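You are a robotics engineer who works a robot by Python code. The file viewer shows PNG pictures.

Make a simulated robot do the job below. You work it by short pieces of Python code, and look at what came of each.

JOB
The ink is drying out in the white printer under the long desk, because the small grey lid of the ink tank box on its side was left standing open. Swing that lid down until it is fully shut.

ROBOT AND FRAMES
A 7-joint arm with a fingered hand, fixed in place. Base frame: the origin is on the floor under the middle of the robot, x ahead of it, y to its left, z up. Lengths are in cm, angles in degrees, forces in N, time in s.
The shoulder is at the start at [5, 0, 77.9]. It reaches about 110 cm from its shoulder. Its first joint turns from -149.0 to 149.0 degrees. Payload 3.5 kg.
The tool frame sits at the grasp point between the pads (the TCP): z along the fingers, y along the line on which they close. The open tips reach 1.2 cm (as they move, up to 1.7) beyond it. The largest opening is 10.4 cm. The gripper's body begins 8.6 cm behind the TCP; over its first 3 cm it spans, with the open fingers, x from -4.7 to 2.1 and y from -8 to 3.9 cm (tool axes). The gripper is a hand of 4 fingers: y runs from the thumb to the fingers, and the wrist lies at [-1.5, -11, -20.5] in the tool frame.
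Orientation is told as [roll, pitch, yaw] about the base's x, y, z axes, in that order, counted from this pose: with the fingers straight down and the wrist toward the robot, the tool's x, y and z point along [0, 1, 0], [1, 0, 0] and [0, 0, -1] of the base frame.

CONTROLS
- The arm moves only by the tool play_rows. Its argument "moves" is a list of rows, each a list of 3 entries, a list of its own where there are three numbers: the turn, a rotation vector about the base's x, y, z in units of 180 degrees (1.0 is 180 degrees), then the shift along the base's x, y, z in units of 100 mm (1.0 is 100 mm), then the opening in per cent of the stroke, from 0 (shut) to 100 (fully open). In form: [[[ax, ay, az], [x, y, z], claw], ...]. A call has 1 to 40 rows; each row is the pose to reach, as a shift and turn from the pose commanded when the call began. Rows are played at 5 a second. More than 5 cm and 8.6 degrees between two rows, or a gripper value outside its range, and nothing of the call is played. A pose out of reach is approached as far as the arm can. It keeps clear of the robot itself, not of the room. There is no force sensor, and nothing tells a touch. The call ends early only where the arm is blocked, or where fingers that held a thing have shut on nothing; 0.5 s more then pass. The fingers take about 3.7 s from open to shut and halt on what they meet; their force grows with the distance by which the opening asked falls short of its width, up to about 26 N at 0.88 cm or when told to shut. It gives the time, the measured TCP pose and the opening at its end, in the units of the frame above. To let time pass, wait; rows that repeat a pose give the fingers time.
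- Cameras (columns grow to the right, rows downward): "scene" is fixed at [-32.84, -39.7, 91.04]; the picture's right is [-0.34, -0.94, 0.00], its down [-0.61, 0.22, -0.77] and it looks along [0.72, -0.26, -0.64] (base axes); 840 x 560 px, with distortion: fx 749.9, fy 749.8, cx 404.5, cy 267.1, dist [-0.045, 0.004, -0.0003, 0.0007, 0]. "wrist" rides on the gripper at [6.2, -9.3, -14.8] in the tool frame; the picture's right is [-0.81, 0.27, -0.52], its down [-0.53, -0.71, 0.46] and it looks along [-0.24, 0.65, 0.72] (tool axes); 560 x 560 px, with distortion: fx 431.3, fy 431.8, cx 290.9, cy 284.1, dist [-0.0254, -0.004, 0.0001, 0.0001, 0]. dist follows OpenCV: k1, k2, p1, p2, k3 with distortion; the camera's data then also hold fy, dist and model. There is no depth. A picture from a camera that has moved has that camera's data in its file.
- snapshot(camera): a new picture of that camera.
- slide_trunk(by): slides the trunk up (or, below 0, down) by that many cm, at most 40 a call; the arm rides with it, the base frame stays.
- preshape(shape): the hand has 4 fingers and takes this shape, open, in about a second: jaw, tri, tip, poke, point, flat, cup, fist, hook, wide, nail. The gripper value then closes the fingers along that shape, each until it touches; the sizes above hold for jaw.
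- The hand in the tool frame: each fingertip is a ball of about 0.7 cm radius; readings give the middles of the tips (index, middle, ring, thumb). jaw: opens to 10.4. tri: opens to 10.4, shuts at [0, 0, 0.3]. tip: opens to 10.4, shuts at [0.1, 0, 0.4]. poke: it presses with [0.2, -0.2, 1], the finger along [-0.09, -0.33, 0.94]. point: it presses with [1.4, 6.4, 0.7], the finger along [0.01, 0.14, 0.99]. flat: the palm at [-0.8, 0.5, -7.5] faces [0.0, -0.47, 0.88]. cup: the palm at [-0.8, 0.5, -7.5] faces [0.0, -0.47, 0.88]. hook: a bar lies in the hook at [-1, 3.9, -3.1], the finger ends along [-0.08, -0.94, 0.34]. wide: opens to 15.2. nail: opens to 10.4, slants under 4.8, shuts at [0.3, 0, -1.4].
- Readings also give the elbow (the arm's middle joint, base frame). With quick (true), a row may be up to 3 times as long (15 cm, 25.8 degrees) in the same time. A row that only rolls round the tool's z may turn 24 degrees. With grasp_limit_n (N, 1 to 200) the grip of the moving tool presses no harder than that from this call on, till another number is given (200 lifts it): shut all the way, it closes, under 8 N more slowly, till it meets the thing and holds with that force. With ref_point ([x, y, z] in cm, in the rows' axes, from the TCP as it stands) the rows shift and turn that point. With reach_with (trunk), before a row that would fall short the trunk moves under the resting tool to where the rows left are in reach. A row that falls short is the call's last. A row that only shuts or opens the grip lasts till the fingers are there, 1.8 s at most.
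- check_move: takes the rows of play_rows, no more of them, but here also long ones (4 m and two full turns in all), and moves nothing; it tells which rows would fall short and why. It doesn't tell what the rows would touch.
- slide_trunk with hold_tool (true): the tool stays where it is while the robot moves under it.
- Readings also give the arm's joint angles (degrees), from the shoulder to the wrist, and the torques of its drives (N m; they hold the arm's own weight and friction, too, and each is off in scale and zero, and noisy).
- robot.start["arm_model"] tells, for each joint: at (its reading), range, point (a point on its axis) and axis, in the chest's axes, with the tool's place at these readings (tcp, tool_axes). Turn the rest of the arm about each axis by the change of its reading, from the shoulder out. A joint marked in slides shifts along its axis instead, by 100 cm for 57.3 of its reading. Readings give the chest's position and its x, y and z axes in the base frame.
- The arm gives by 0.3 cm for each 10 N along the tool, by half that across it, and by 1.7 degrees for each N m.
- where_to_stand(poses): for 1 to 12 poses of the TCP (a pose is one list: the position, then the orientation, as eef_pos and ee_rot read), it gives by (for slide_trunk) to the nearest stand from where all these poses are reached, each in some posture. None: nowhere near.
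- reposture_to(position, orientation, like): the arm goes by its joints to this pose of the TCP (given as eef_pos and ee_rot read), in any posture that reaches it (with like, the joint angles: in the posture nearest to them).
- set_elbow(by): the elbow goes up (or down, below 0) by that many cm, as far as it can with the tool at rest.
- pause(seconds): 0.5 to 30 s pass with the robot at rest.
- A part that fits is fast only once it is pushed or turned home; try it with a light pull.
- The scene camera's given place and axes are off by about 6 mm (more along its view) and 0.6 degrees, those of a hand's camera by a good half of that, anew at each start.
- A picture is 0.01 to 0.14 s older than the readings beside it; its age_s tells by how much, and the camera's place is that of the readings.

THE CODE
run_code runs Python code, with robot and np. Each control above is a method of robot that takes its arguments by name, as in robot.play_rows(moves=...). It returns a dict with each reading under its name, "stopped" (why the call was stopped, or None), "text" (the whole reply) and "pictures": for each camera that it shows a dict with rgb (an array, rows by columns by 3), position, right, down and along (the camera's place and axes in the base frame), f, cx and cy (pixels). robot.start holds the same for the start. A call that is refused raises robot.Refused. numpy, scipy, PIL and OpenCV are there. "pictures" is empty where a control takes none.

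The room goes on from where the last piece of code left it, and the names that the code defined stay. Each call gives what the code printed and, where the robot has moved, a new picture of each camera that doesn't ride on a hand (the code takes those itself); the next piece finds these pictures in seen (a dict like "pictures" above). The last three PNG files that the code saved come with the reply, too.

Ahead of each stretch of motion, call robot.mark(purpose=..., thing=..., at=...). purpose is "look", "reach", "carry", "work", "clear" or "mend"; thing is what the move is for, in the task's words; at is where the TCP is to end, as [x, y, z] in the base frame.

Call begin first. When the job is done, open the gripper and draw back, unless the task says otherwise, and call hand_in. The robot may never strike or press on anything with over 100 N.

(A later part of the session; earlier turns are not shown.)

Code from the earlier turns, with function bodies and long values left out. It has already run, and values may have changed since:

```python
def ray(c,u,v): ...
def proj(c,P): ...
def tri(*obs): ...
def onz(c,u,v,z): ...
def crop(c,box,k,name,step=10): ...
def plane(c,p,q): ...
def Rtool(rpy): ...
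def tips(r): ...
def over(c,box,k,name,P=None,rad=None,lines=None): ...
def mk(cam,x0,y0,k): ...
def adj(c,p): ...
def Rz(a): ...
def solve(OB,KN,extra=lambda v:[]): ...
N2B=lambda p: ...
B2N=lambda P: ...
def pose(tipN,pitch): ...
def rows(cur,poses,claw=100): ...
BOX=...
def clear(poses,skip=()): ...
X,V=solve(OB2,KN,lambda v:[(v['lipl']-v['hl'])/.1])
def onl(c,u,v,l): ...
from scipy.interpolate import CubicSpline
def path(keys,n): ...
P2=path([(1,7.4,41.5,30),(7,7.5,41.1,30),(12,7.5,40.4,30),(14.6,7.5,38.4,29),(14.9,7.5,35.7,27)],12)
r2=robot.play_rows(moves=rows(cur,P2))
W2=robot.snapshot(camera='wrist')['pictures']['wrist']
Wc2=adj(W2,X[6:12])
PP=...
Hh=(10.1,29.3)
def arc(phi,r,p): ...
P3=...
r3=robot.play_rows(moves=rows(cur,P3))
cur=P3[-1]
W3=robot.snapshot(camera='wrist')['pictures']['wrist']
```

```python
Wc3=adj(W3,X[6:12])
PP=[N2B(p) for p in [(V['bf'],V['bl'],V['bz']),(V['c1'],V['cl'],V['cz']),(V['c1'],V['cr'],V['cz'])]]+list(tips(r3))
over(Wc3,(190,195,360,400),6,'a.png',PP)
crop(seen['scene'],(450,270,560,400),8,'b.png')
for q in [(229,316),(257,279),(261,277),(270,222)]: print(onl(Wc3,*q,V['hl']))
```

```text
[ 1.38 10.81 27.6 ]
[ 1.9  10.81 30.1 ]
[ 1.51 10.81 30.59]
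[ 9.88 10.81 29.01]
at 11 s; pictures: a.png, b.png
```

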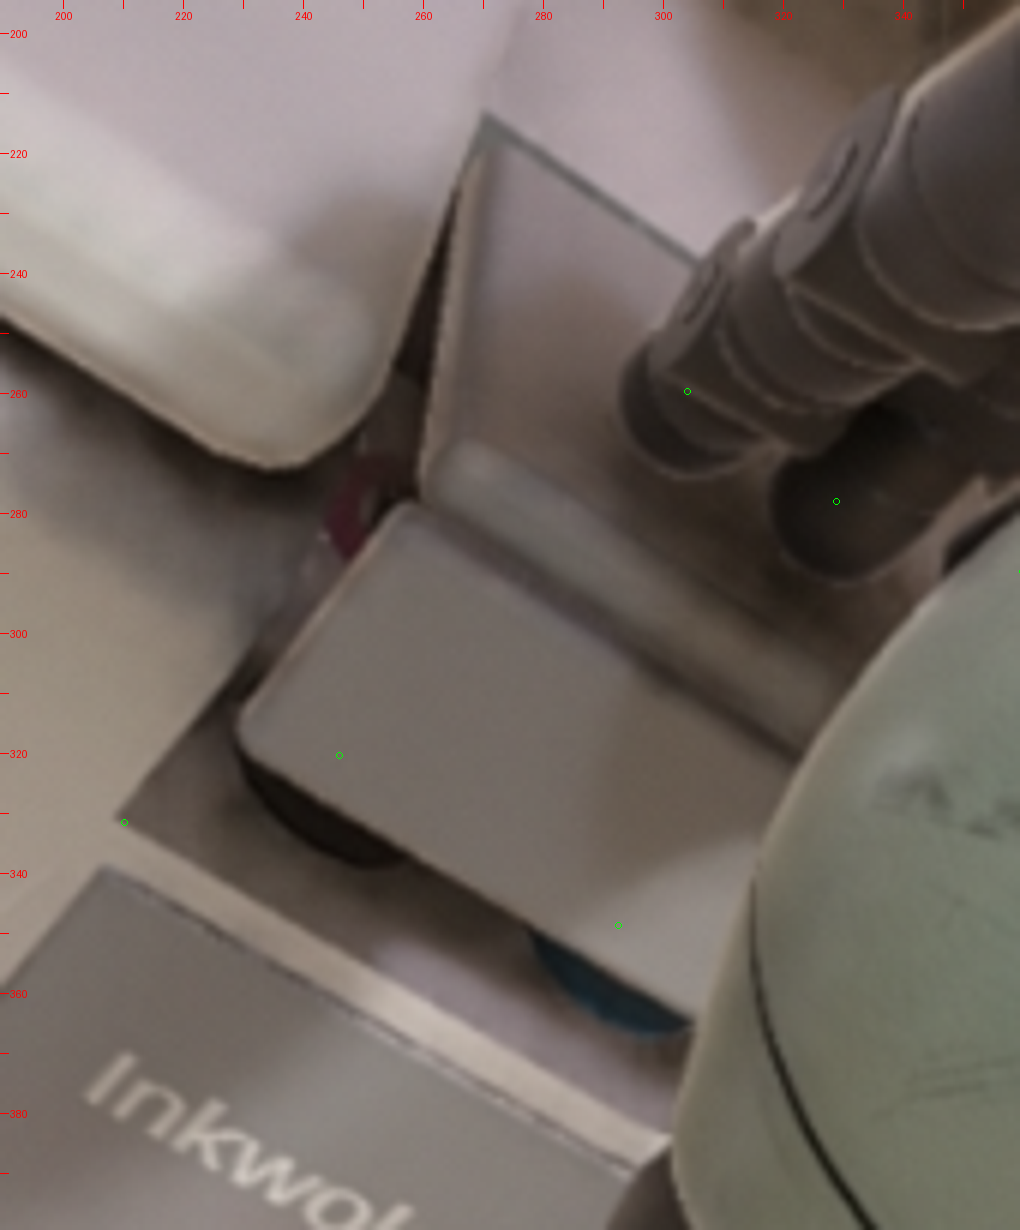

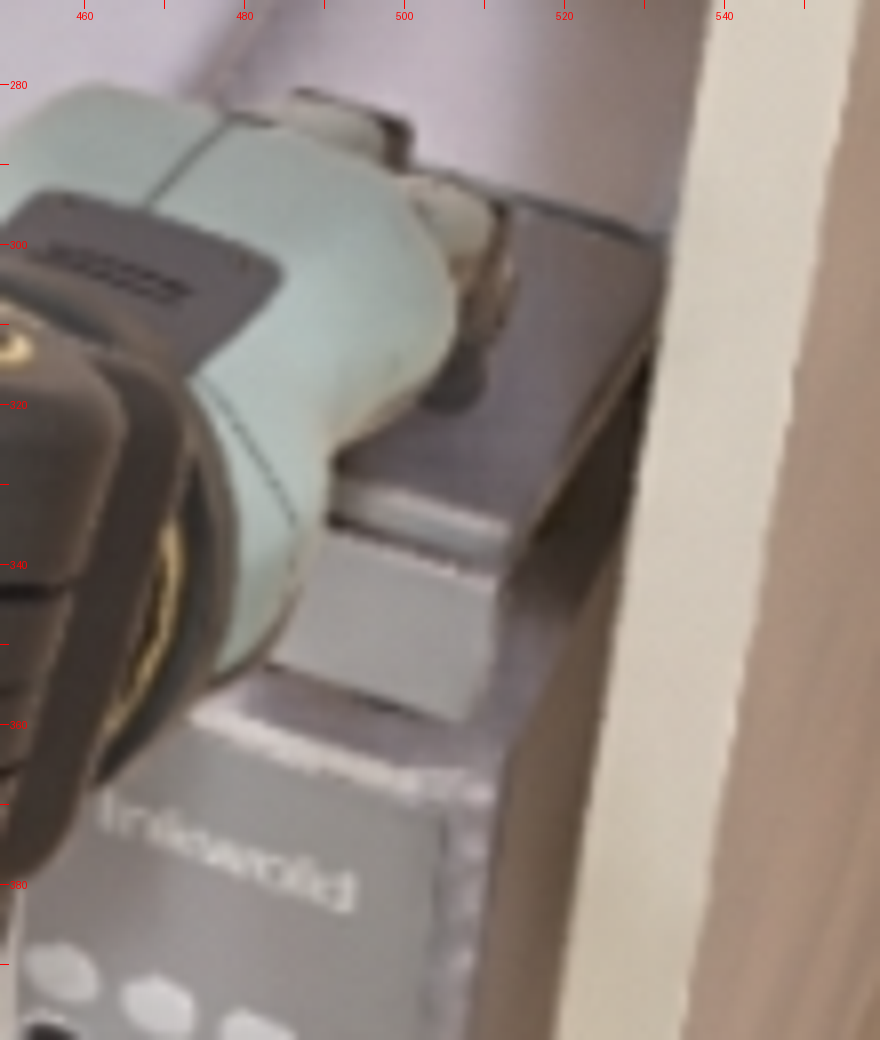

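```python
P4=[pose((d,7.5,z),16) for d,z in [(3.6,30.8),(3.52,30.3),(3.48,29.9),(3.46,29.62)]]
robot.mark(purpose='work',thing='small grey lid of the ink tank box',at=P4[-1][0].round(1).tolist())
r4=robot.play_rows(moves=rows(cur,P4)); cur=P4[-1]
print(r4['text'],r4['stopped'],cur[0]);print(B2N(tips(r4)))
W4=robot.snapshot(camera='wrist')['pictures']['wrist']
Wc4=adj(W4,X[6:12])
crop(W4,(0,0,560,560),2,'a.png',20)
over(Wc4,(190,175,360,380),6,'b.png',PP[:3]+list(tips(r4)))
```

```text
time_s: 11.7
eef_pos: [19.97, -64.31, 28.77]
ee_rot: [-0.1, -16.2, -45.2]
finger_gap: 10.18
shape: jaw
fingertips: [[0.59, 5.88, 0.38], [-1.17, 6.05, 0.37], [-2.8, 5.96, -0.03], [-0.01, -5.88, 0.19]]
joint angles: [87.4, 58.9, 6.5, 6.5, 69.0, -35.1, -93.6]
joint torques: [1.32, 16.81, -16.89, -13.02, 0.82, 0.07, -0.26]
elbow: [7.03, -45.08, 50.69]
joints allow a turn about the tool's z of: [10.0, -130.0]
trunk travel left (down, up): [-26.4, 44.6]
chest position: [-0.13, -0.03, 77.88]
chest axes: [[1.0, 0.0, 0.0011], [0.0, 1.0, 0.0003], [-0.0011, -0.0003, 1.0]] None [ 19.95 -64.28  28.45]
[[ 3.48  9.17 30.04]
 [ 3.63  7.41 30.1 ]
 [ 3.43  5.78 30.47]
 [-7.87  8.61 26.95]]
at 12 s; pictures: scene, a.png, b.png
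```

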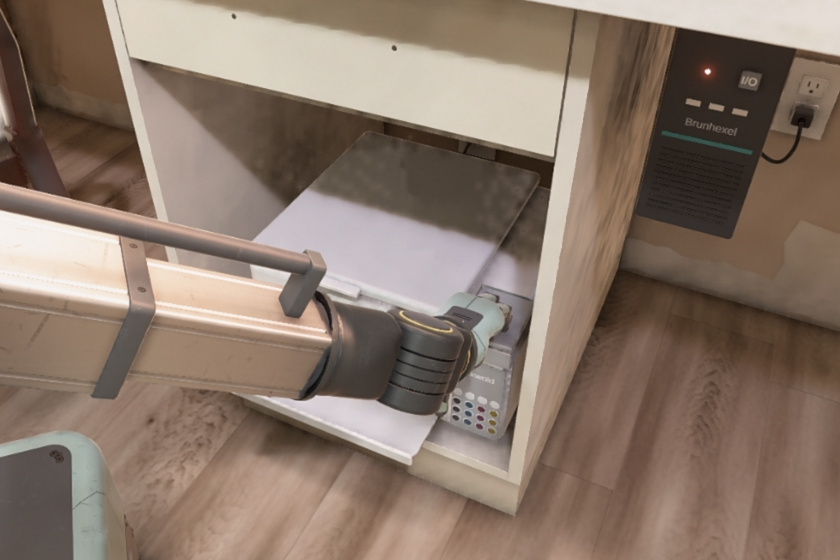

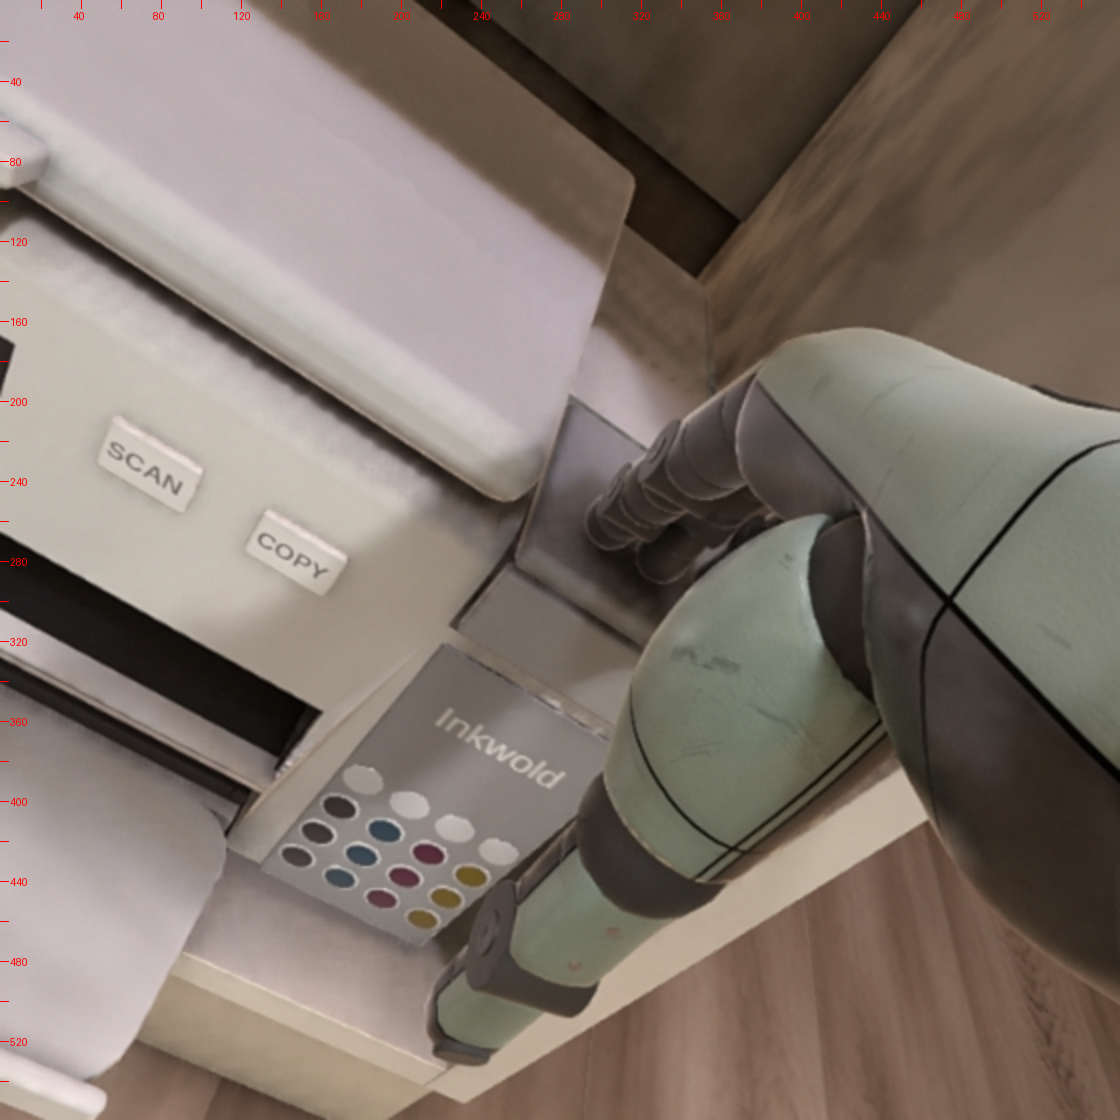

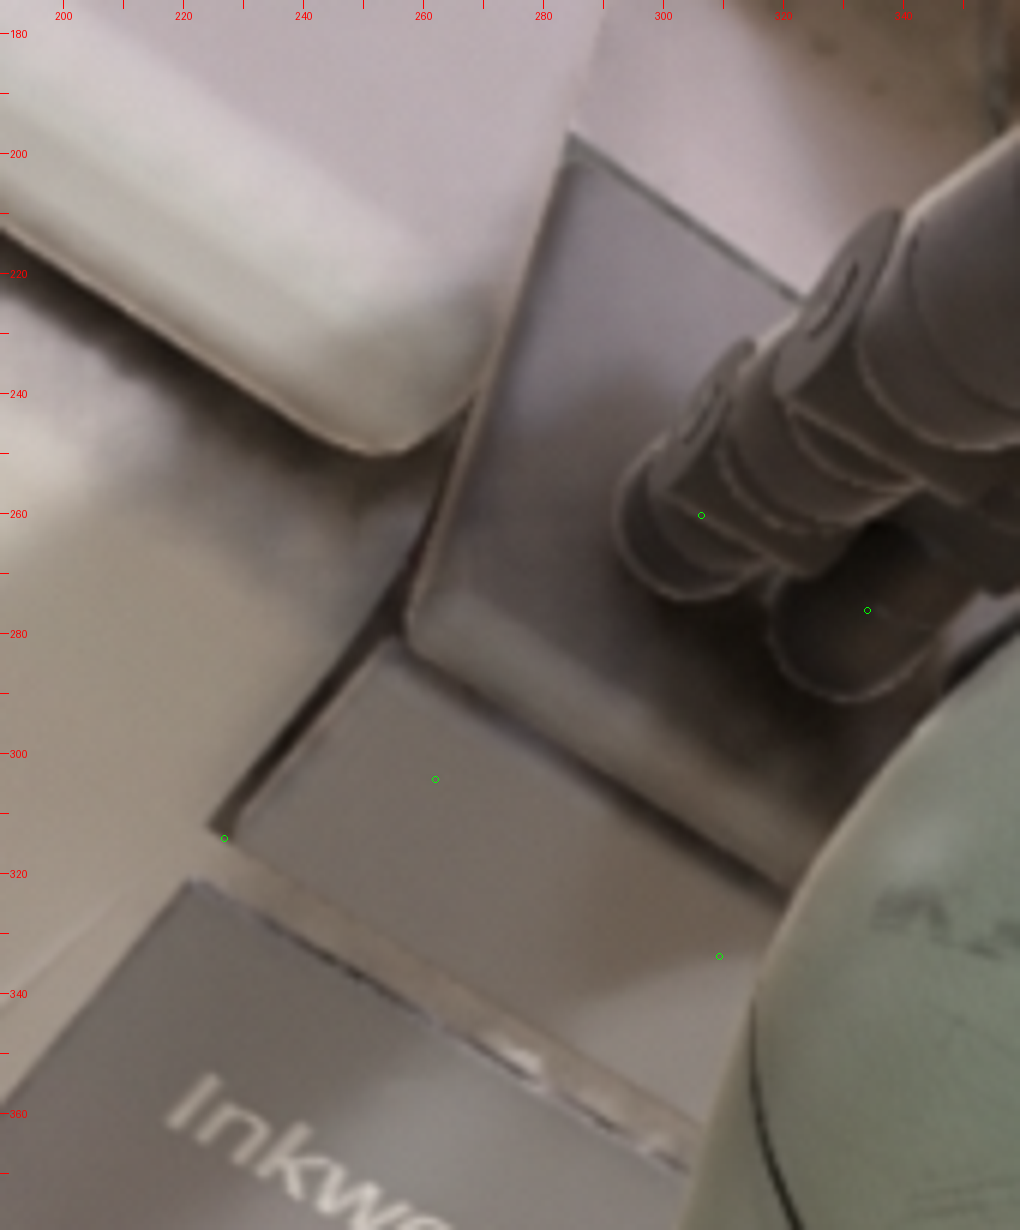

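```python
P5=path([(3.46,7.5,29.62,16),(2.3,7.6,32.5,16),(-3,8,36,16),(-11,8.5,39,16)],9)
print(clear(P5,('lid',)))
print(robot.check_move(moves=rows(cur,P5))['text'])
robot.mark(purpose='clear',thing='small grey lid of the ink tank box',at=P5[-1][0].round(1).tolist())
r5=robot.play_rows(moves=rows(cur,P5)); cur=P5[-1]
print(r5['text'],r5['stopped'])
W5=robot.snapshot(camera='wrist')['pictures']['wrist']
S5=robot.snapshot(camera='scene')['pictures']['scene']
ref=[N2B(p) for p in [(V['bf'],V['bl'],V['bz']),(V['df'],V['dl'],V['dt']),(V['df'],V['dr'],V['db']),(V['bf'],V['y1'],V['dz']),(V['bf'],V['y2'],V['dz2'])]]
over(adj(W5,X[6:12]),(0,0,400,330),3,'a.png',ref)
over(adj(S5,X[:6]),(420,260,560,450),6,'b.png',ref)
```

```text
[[  3.12   7.53  30.7   16.  ]
 [  2.42   7.59  32.31  16.  ]
 [  0.95   7.71  33.93  16.  ]
 [ -1.29   7.88  35.26  16.  ]
 [ -3.83   8.06  36.34  16.  ]
 [ -6.25   8.21  37.27  16.  ]
 [ -8.35   8.34  38.05  16.  ]
 [ -9.99   8.44  38.64  16.  ]
 [-11.     8.5   39.    16.  ]]
{'panel': (2.1, 0, (-4.7, 3.9, -8.6)), 'drawer': (9.7, 3, (-4.7, 3.9, -11.6)), 'desk': (17.9, 2, (-1.5, -11, -20.5)), 'printer': (1.1, 0, (0.6, 5.9, 0.4)), 'tank': (4.0, 0, (-2.8, 5.9, 0.4)), 'tray': (11.3, 0, (0, -5.9, 0.2))}
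every row is in reach
fingertips at the last pose, as now bent (base frame): [[15.0, -56.9, 39.3], [13.9, -58.2, 39.2], [12.5, -59.3, 39.6], [6.5, -49.3, 36.2]]
time_s: 14.0
eef_pos: [10.52, -53.3, 37.91]
ee_rot: [-0.1, -16.2, -45.2]
finger_gap: 10.18
shape: jaw
fingertips: [[0.59, 5.88, 0.38], [-1.11, 5.96, 0.49], [-2.8, 5.96, -0.03], [-0.01, -5.88, 0.19]]
joint angles: [99.4, 61.8, 2.6, 2.6, 64.6, -45.8, -95.7]
joint torques: [1.62, 15.43, -16.66, -12.75, 1.0, -0.13, -0.17]
elbow: [-0.71, -33.97, 59.24]
joints allow a turn about the tool's z of: [40.0, -120.0]
trunk travel left (down, up): [-26.4, 44.6]
chest position: [-0.14, -0.03, 77.88]
chest axes: [[1.0, 0.0, 0.0012], [0.0, 1.0, 0.0003], [-0.0012, -0.0003, 1.0]] None
at 14 s; pictures: scene, a.png, b.png
```

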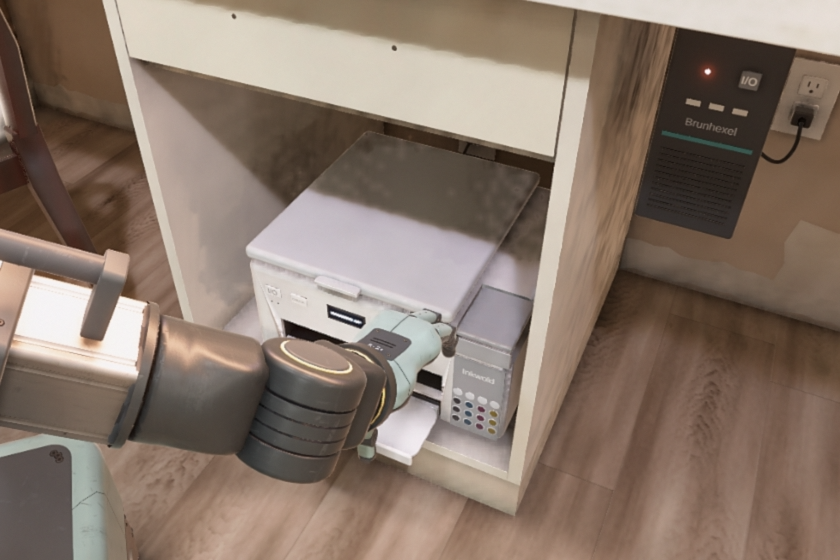

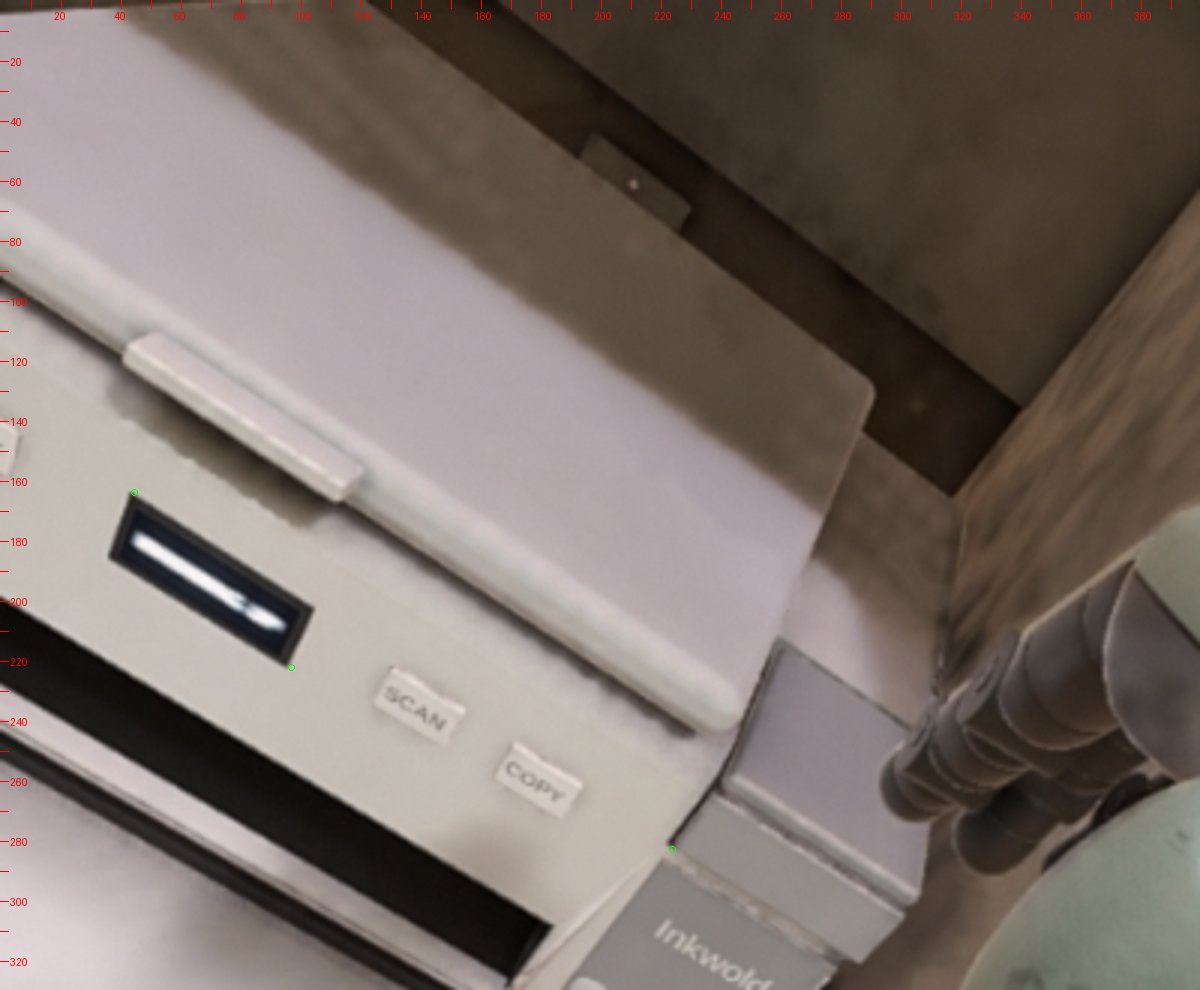

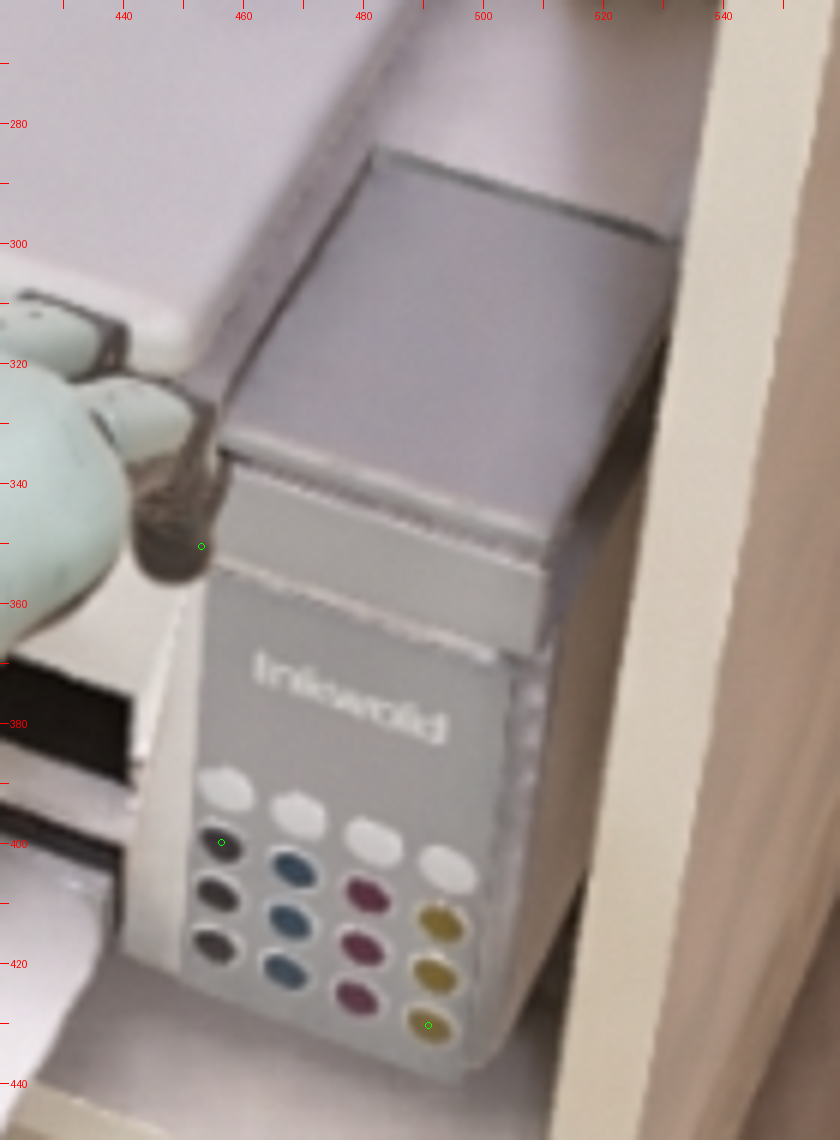

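Request:
hand_in()

```text
Handed in.
```

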